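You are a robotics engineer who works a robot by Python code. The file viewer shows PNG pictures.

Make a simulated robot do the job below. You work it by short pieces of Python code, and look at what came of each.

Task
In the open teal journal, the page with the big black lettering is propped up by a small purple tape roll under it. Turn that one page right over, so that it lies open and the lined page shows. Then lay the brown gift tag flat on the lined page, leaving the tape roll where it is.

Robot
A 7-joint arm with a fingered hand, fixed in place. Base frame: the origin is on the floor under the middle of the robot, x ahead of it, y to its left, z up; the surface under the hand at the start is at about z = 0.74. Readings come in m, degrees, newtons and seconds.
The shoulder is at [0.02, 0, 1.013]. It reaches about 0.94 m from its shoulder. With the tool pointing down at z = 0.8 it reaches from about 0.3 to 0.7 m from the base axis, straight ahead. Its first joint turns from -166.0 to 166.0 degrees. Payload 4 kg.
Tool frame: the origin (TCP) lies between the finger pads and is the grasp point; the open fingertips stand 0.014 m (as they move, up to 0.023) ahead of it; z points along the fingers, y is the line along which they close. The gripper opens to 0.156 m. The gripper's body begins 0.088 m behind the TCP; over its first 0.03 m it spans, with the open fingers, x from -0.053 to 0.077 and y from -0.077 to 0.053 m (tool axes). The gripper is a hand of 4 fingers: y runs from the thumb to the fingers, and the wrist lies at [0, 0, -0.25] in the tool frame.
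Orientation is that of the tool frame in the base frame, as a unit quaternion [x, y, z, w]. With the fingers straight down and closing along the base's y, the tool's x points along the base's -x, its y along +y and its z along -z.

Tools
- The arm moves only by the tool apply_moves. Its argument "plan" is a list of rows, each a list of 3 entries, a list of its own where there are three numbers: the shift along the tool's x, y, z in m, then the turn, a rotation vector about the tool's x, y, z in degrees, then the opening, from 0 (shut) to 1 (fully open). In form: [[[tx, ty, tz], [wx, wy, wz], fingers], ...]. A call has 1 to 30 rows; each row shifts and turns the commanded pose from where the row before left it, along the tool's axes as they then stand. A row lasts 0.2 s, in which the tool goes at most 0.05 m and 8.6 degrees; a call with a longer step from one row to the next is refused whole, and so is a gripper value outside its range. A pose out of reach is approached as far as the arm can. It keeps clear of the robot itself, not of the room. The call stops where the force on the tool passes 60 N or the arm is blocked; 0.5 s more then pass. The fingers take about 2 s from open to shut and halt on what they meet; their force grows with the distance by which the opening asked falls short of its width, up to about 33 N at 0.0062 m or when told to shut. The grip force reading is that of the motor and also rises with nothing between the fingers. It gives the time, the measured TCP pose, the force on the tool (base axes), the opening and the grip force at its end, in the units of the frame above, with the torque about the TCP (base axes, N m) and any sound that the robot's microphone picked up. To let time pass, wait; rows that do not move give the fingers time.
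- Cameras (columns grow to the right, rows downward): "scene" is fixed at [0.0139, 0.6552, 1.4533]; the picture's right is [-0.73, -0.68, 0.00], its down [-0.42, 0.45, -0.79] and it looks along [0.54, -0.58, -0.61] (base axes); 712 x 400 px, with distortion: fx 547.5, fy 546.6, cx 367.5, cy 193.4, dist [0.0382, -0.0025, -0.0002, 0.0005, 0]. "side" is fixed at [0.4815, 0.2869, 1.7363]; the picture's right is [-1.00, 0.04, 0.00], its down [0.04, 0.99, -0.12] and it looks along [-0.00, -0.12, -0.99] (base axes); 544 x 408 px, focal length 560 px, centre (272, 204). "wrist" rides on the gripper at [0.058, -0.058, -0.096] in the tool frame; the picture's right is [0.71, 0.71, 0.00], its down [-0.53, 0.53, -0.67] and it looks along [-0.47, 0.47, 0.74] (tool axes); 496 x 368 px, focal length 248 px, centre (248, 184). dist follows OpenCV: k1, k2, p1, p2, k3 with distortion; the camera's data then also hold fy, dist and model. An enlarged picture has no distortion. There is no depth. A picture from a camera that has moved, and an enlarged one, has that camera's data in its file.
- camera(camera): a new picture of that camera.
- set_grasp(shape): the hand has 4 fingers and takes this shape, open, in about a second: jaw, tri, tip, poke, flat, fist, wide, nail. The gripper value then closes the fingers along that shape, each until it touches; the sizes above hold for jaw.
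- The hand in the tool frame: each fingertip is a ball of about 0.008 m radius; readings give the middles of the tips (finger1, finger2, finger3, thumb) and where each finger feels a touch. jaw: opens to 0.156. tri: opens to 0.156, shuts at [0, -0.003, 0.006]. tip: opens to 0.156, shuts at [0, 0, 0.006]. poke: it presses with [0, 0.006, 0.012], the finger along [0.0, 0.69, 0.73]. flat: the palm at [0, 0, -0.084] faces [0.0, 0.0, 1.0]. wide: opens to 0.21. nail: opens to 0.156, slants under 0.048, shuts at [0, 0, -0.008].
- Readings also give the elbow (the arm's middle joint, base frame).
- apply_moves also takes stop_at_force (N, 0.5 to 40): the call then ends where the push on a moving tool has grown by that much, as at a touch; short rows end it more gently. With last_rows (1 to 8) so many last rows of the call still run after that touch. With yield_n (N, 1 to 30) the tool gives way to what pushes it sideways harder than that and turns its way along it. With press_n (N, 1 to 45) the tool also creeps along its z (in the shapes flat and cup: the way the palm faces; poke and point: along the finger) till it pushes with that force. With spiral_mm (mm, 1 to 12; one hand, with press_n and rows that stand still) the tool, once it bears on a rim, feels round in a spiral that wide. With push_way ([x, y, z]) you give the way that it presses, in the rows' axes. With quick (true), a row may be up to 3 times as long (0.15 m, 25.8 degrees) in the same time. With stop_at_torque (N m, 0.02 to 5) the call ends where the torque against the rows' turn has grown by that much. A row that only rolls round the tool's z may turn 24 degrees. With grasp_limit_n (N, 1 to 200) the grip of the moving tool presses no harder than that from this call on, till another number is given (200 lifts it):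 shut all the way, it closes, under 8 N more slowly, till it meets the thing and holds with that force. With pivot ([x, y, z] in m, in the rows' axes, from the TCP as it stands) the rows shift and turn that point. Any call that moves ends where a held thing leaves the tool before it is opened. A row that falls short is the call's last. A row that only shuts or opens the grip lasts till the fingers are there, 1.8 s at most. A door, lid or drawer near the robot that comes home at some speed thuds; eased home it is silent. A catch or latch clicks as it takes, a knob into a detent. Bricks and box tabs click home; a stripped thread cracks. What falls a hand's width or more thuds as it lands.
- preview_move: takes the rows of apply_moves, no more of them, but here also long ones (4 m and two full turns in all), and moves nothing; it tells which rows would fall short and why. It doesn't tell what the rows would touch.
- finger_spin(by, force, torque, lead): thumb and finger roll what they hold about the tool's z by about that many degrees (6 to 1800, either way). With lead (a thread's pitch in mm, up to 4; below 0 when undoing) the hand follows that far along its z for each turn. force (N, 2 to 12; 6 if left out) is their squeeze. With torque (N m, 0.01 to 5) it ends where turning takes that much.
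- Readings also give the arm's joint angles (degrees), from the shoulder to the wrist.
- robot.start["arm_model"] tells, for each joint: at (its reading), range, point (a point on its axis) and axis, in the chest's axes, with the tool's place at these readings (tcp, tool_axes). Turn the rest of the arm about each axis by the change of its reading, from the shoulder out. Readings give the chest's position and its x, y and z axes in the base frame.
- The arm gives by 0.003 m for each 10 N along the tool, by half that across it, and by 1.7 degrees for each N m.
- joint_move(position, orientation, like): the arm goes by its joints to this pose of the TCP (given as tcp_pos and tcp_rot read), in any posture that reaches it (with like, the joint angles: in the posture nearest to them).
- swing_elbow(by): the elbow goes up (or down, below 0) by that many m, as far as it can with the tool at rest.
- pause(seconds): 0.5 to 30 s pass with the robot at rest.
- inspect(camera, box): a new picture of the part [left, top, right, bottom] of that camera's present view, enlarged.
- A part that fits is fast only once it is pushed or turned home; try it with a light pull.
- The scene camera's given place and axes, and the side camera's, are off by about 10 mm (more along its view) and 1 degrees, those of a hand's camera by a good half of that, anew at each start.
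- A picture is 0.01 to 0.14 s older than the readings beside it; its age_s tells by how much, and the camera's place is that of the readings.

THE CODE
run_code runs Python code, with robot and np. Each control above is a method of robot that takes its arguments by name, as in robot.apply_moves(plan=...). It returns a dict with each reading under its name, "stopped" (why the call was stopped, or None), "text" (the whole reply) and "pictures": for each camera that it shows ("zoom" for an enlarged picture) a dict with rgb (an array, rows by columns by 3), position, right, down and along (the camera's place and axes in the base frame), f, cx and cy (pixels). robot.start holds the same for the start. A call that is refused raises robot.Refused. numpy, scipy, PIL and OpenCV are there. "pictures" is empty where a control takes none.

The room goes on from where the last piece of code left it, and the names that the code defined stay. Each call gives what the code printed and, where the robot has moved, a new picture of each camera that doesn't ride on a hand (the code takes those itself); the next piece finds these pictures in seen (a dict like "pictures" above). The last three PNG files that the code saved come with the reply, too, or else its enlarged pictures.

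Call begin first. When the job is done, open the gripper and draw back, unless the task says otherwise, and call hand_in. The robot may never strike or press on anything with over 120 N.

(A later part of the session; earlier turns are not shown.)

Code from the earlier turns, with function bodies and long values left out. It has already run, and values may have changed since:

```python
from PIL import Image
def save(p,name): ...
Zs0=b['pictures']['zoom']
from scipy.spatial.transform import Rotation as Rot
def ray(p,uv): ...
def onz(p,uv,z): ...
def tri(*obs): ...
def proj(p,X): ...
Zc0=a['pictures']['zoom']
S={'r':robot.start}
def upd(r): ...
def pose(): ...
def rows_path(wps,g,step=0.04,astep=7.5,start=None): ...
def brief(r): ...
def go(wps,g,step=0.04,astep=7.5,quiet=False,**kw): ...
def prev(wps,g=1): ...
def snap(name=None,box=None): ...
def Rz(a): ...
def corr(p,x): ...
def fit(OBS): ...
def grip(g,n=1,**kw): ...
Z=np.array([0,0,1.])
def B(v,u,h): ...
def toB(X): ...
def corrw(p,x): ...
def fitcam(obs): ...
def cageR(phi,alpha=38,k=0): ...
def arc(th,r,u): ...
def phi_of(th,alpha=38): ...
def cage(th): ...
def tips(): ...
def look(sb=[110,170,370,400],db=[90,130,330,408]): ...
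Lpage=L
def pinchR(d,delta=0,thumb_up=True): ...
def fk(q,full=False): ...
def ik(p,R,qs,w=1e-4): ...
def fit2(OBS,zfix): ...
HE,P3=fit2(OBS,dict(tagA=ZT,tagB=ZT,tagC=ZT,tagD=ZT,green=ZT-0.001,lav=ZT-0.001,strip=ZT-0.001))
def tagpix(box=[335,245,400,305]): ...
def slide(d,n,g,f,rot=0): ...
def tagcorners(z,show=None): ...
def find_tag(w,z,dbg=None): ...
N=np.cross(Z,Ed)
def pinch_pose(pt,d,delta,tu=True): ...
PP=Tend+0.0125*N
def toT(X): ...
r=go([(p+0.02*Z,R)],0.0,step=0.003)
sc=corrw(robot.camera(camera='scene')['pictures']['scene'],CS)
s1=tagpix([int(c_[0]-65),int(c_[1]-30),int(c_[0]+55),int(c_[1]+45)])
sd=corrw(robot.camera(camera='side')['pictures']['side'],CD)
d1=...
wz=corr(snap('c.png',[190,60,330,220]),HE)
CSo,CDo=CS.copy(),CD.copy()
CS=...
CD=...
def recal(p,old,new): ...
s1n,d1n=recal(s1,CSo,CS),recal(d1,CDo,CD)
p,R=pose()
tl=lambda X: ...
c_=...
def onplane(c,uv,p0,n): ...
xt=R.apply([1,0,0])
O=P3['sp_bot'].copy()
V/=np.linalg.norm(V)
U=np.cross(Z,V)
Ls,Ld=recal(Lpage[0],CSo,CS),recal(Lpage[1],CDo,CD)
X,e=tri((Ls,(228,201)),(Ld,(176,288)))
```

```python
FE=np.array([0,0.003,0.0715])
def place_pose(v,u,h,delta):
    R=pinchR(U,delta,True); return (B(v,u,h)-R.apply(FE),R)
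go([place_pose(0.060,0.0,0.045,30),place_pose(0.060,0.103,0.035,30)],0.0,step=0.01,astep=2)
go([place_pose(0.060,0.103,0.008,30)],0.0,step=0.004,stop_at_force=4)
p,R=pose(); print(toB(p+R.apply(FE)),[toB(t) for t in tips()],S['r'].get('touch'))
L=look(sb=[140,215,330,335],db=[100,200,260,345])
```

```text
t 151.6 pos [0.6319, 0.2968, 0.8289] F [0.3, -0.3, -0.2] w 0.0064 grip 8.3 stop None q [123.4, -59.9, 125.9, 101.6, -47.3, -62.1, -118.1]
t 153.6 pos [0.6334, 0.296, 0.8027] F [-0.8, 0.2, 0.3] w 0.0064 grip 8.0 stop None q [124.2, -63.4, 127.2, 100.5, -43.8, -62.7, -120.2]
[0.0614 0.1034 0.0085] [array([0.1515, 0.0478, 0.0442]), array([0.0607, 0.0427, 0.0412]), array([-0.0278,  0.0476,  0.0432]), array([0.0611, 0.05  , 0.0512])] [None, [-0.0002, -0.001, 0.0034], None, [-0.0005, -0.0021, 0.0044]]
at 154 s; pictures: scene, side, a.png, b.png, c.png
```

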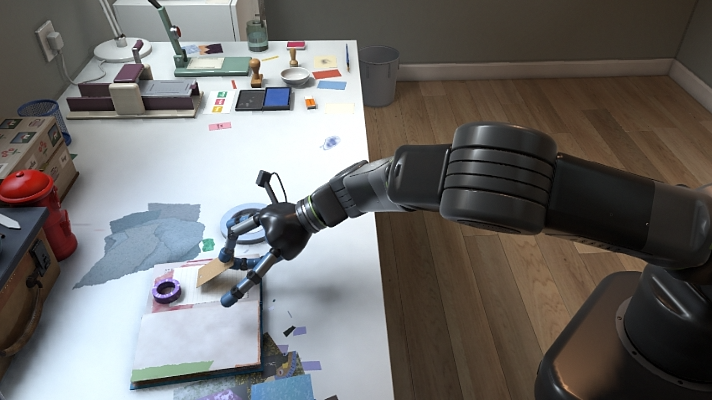

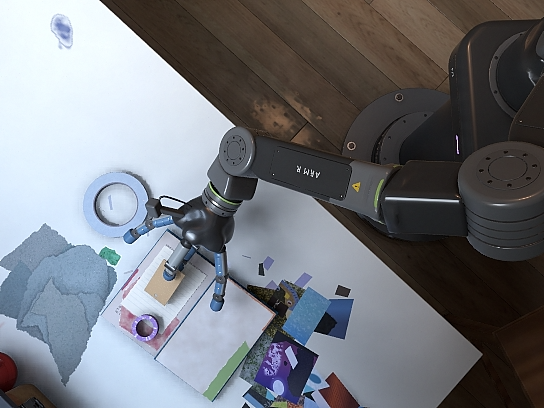

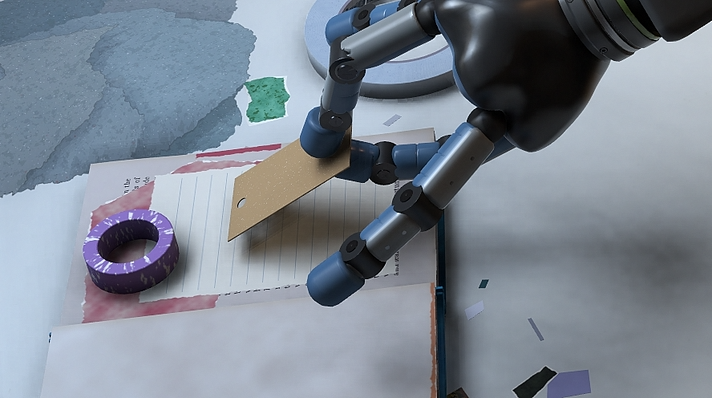

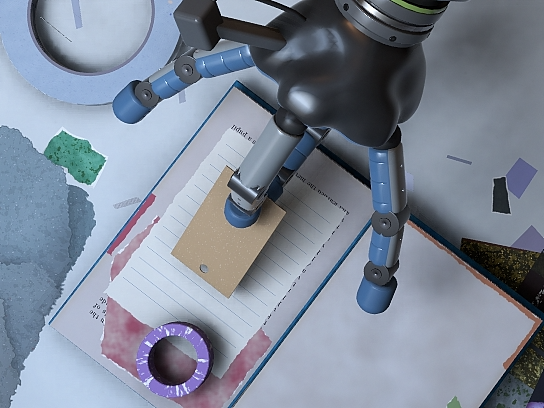

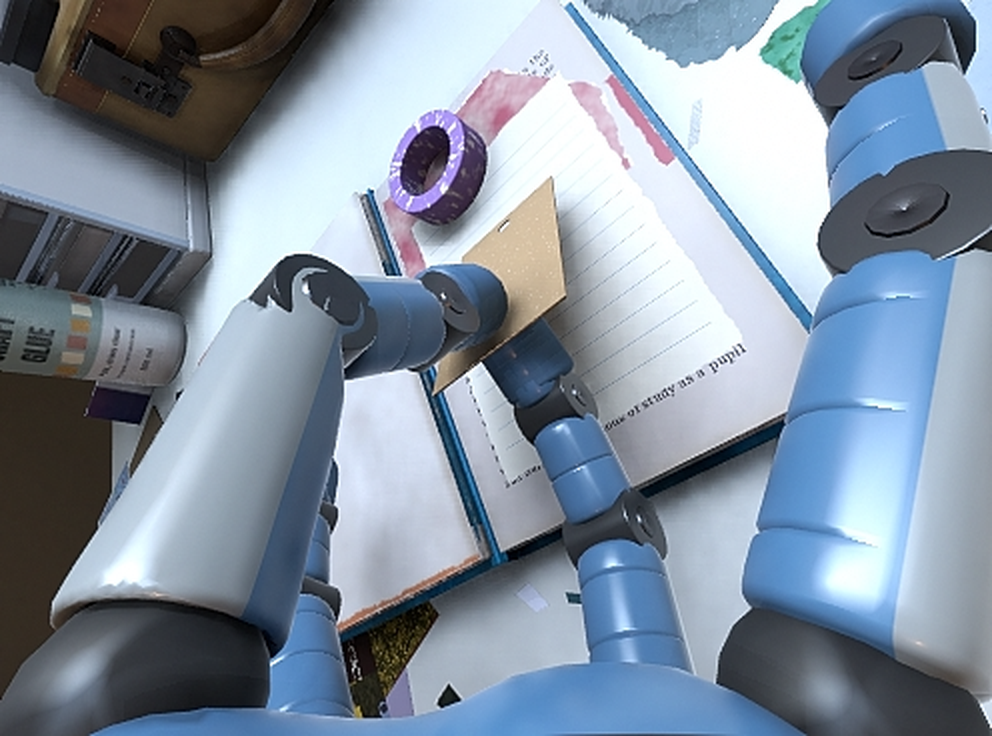

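```python
snap('a.png',[190,60,330,220])
go([place_pose(0.060,0.105,-0.0015,30)],0.0,step=0.002,stop_at_force=4)
p,R=pose(); print(toB(p+R.apply(FE)),[toB(t) for t in tips()],S['r'].get('touch'))
snap('b.png',[190,60,330,220])
save(tagpix([170,245,280,315]),'c.png')
```

```text
t 155.3 pos [0.6332, 0.2986, 0.7907] F [0.2, 0.0, 1.0] w 0.0064 grip 7.0 stop None q [125.2, -64.1, 128.9, 99.7, -43.2, -62.3, -121.2]
[ 0.0592  0.1052 -0.0037] [array([0.1497, 0.05  , 0.0318]), array([0.0589, 0.0446, 0.0292]), array([-0.0296,  0.0491,  0.0316]), array([0.0593, 0.0519, 0.0392])] [None, [-0.0007, -0.0015, 0.0024], None, [0.0006, -0.0022, 0.0038]]
at 155 s; pictures: scene, side, a.png, b.png, c.png
```

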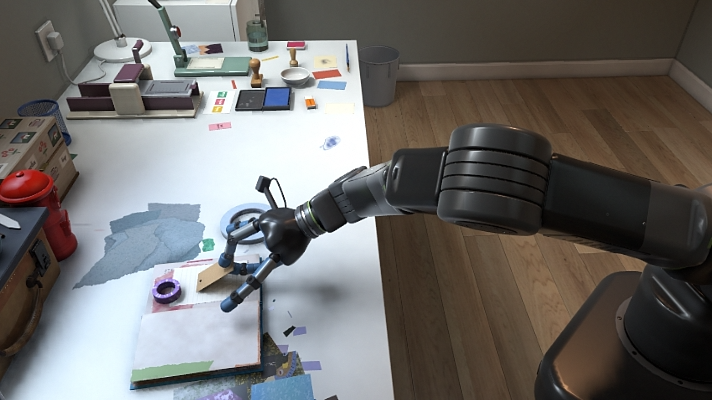

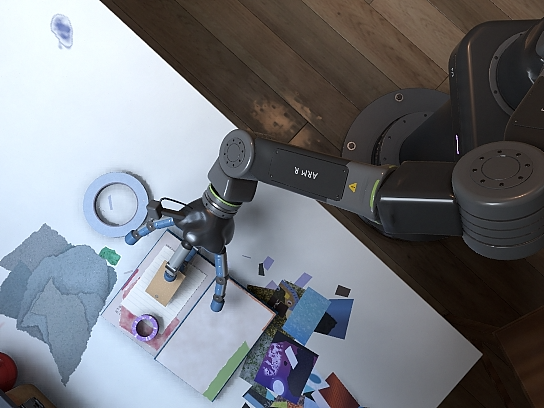

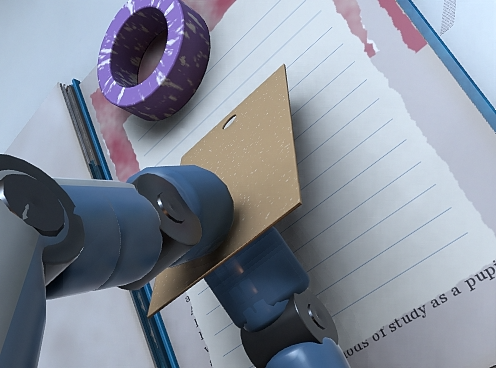

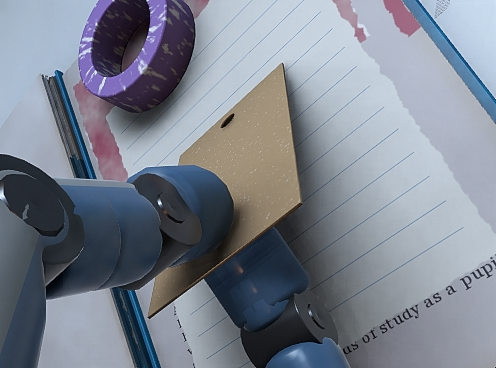

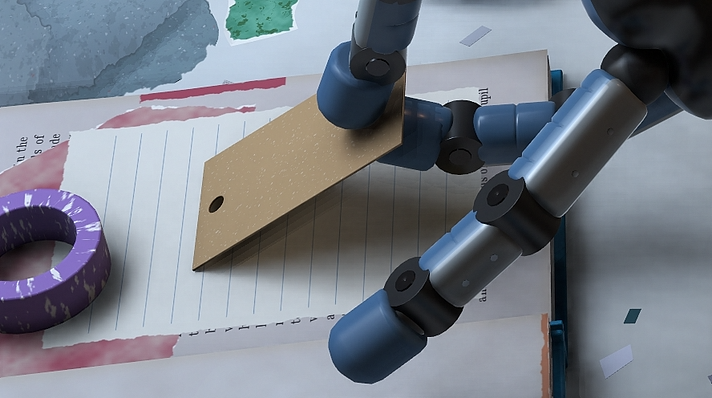

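```python
G6=0.09
r=grip(G6,3); print(r['text']); print([toB(t) for t in tips()])
snap('b.png',[190,60,330,220])
save(tagpix([170,245,280,315]),'c.png')
```

```text
clock: 157.1
tcp_pos: [0.6331, 0.2983, 0.7908]
tcp_rot: [0.815, -0.292, 0.167, -0.471]
wrist_force: [-0.3, 1.0, -0.8]
mean force: [-0.13, -0.02, -0.2]
ft_torque: [-0.01, 0.03, 0.0]
width: 0.0131
grip_force: 0.1
shape: tip
fingertips: [[0.1121, -0.0001, -0.0088], [-0.0003, 0.0146, 0.0062], [-0.1135, -0.0005, -0.011], [-0.0001, -0.0152, 0.0063]]
joint angles: [125.3, -64.0, 128.9, 99.8, -43.2, -62.4, -121.1]
elbow: [0.2193, 0.2285, 1.1358]
joints allow a turn about the tool's z of: [300.0, -60.0]
chest position: [-0.0006, 0.0, 1.0128]
chest axes: [[1.0, 0.0, 0.0], [0.0, 1.0, 0.0], [0.0, 0.0, 1.0]]
[array([0.1718, 0.0372, 0.039 ]), array([0.0593, 0.0426, 0.0191]), array([-0.0538,  0.035 ,  0.0411]), array([0.0595, 0.0576, 0.0448])]
at 157 s; pictures: scene, side, b.png, c.png
```

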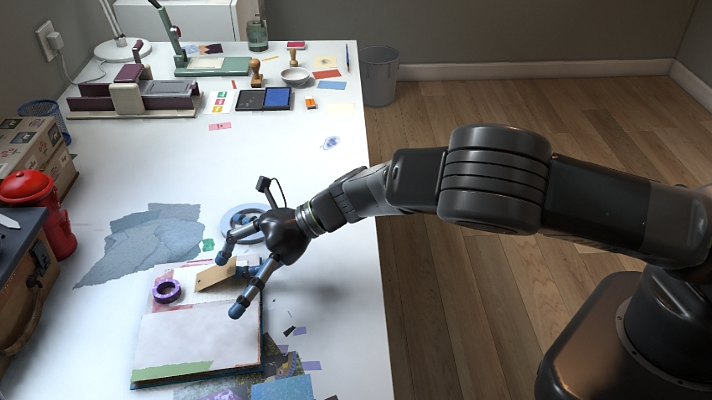

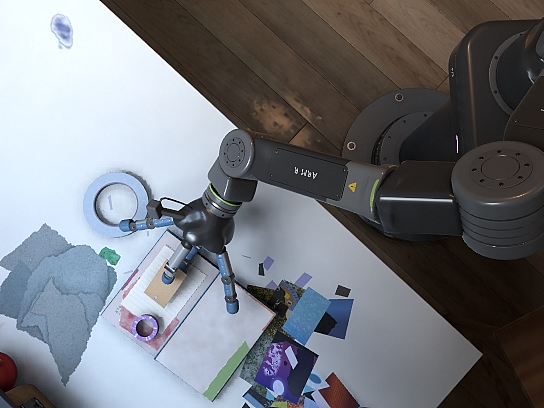

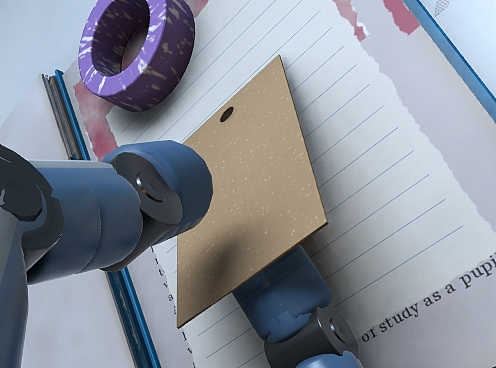

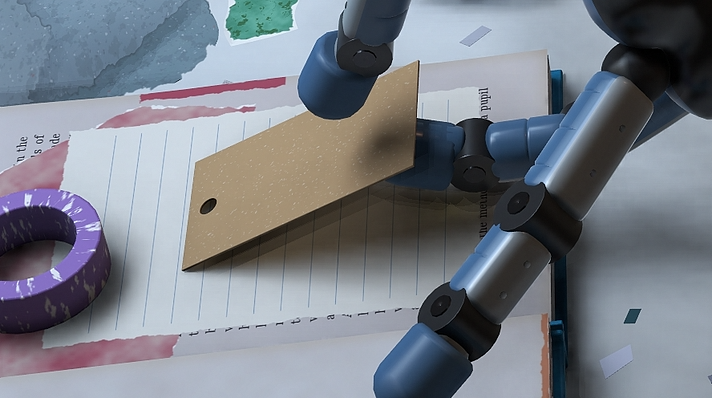

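```python
LT=np.array([0,0.0146,0.0062])
def lt_pose(u,h,delta):
    R=pinchR(U,delta,True); return (B(0.0595,u,h)-R.apply(LT),R)
go([lt_pose(0.041,0.0175,36),lt_pose(0.039,0.014,40)],G6,step=0.002,astep=1.5,stop_at_force=4)
print([toB(t) for t in tips()],S['r'].get('touch'))
save(tagpix([170,245,280,315]),'a.png')
if not S['r']['stopped']:
    go([lt_pose(0.010,0.013,40)],G6,step=0.002,stop_at_force=4)
print([toB(t) for t in tips()],S['r'].get('touch'))
snap('b.png',[190,60,330,220])
save(tagpix([170,245,280,315]),'c.png')
```

```text
t 159.0 pos [0.6329, 0.2978, 0.7882] F [-0.1, -0.2, 0.0] w 0.0131 grip 0.1 stop None q [123.1, -63.3, 125.4, 96.4, -56.9, -56.2, -109.3]
[array([0.1733, 0.0354, 0.0392]), array([0.0596, 0.0393, 0.017 ]), array([-0.0551,  0.0357,  0.0396]), array([0.0597, 0.0586, 0.0398])] None
t 162.5 pos [0.6139, 0.2739, 0.7835] F [0.1, -0.8, 1.1] w 0.0131 grip 0.1 stop None q [123.1, -61.7, 125.6, 101.9, -55.6, -58.7, -113.7]
[array([0.1738, 0.0046, 0.0337]), array([0.06  , 0.0088, 0.0123]), array([-0.0546,  0.0054,  0.0356]), array([0.0603, 0.0281, 0.0351])] None
at 163 s; pictures: scene, side, a.png, b.png, c.png
```

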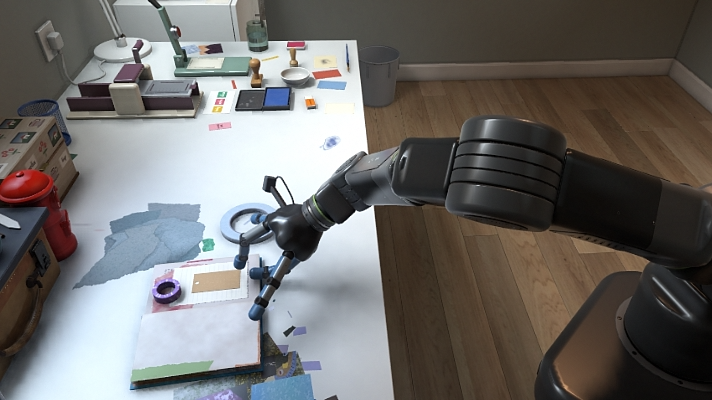

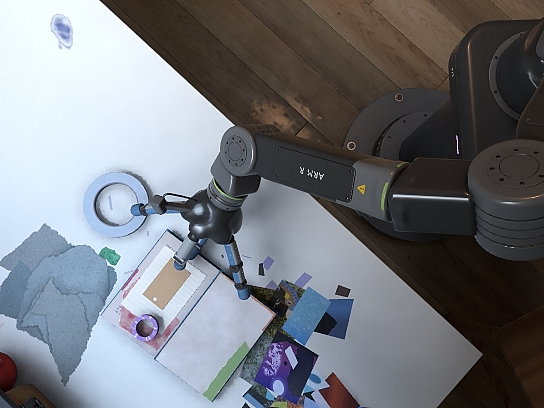

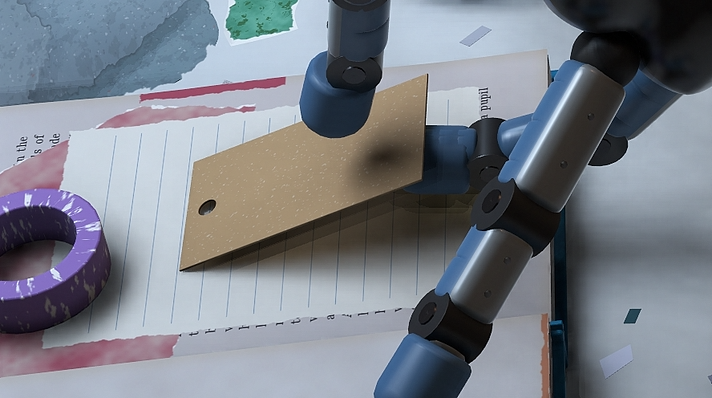

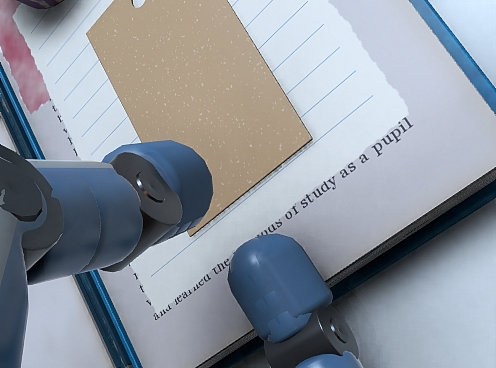

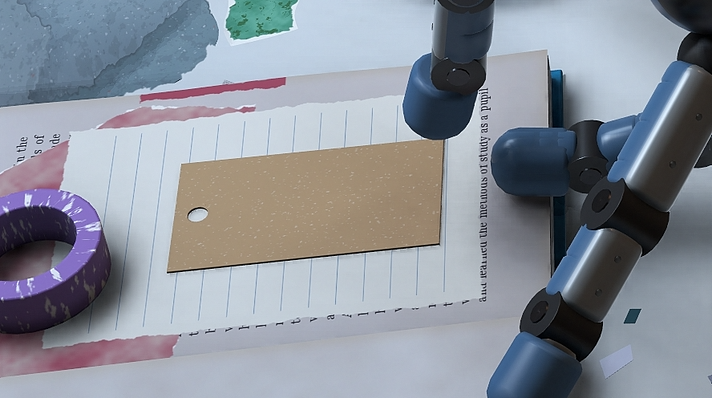

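```python
p,R=pose()
go([(p-0.02*U+0.03*Z,R),(p-0.08*U+0.14*Z,R)],G6,step=0.015)
upd(robot.set_grasp(shape='jaw'))
go([((0.52,0.10,1.0),pinchR(U,65,True))],1)
r=upd(robot.pause(seconds=2)); brief(r)
a=robot.inspect(camera='scene',box=[110,200,310,400])['pictures']['zoom']; save(a,'a.png')
b=robot.inspect(camera='side',box=[90,215,290,408])['pictures']['zoom']; save(b,'b.png')
now=robot.camera(camera='scene')['pictures']['scene']['rgb']; st=robot.start['pictures']['scene']['rgb']
Image.fromarray(np.hstack([st[:,:400],now[:,:400],np.clip(3*np.abs(now.astype(int)-st.astype(int)),0,255).astype(np.uint8)[:,:400]])).save('c.png')
```

```text
t 165.4 pos [0.5632, 0.2141, 0.9224] F [-0.1, -0.2, -0.7] w 0.0131 grip 0.1 stop None q [113.0, -41.9, 108.4, 115.6, -74.9, -62.8, -108.5]
t 167.7 pos [0.5183, 0.0957, 0.9988] F [0.5, -0.2, 0.5] w 0.1553 grip 0.0 stop None q [110.3, -39.9, 88.3, 105.0, -113.8, -77.1, -87.1]
t 169.7 pos [0.5183, 0.0957, 0.9987] F [-0.6, -0.8, 0.1] w 0.1553 grip 0.0 stop None q [110.3, -39.9, 88.3, 105.0, -113.8, -77.1, -87.1]
at 170 s; pictures: scene, side, a.png, b.png, c.png
```

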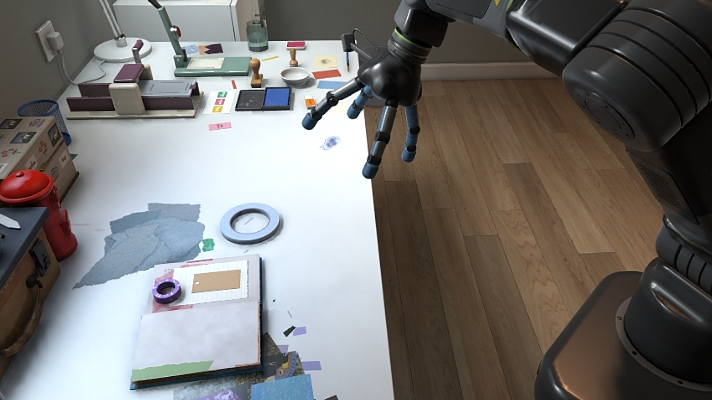

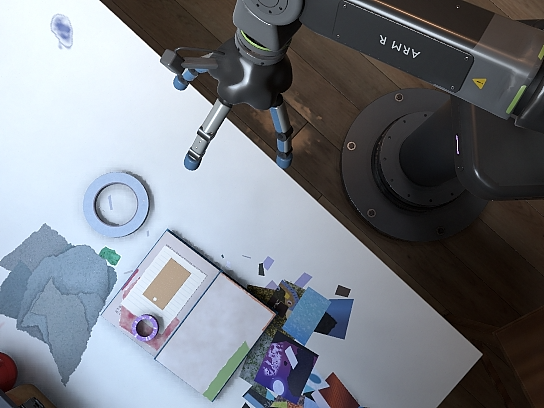

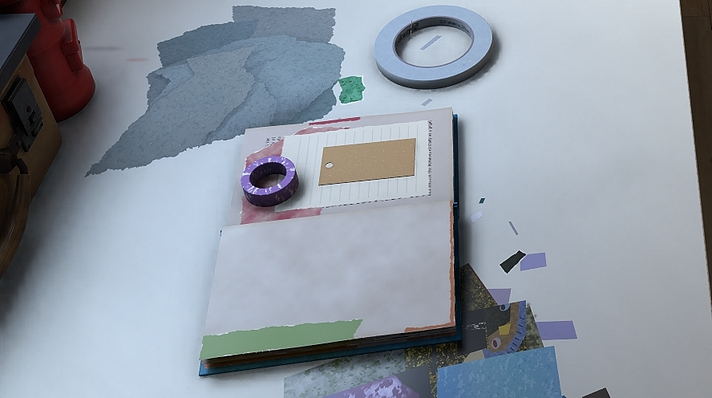

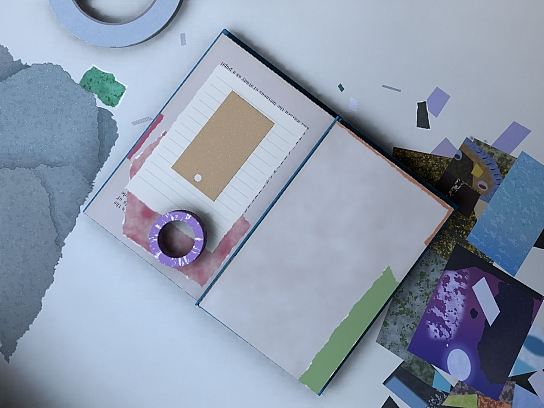

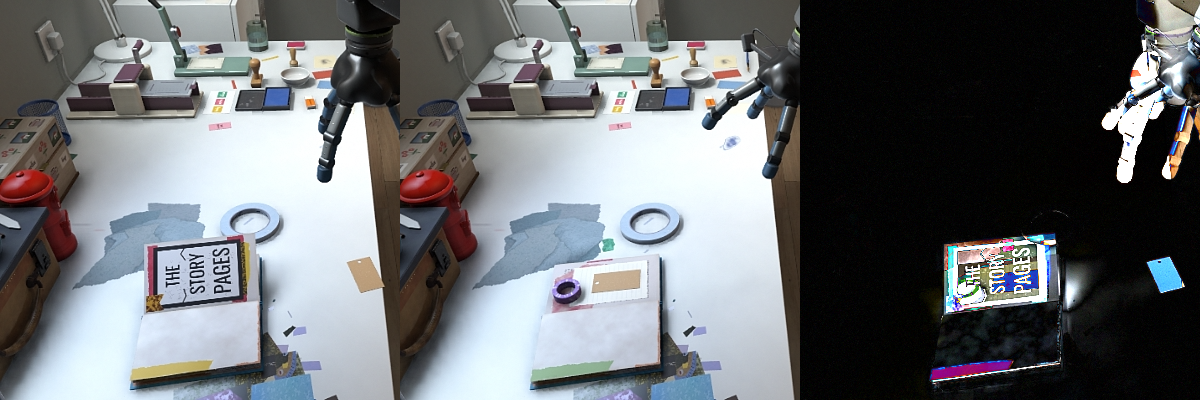

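Request:
hand_in()

```text
Handed in.
```

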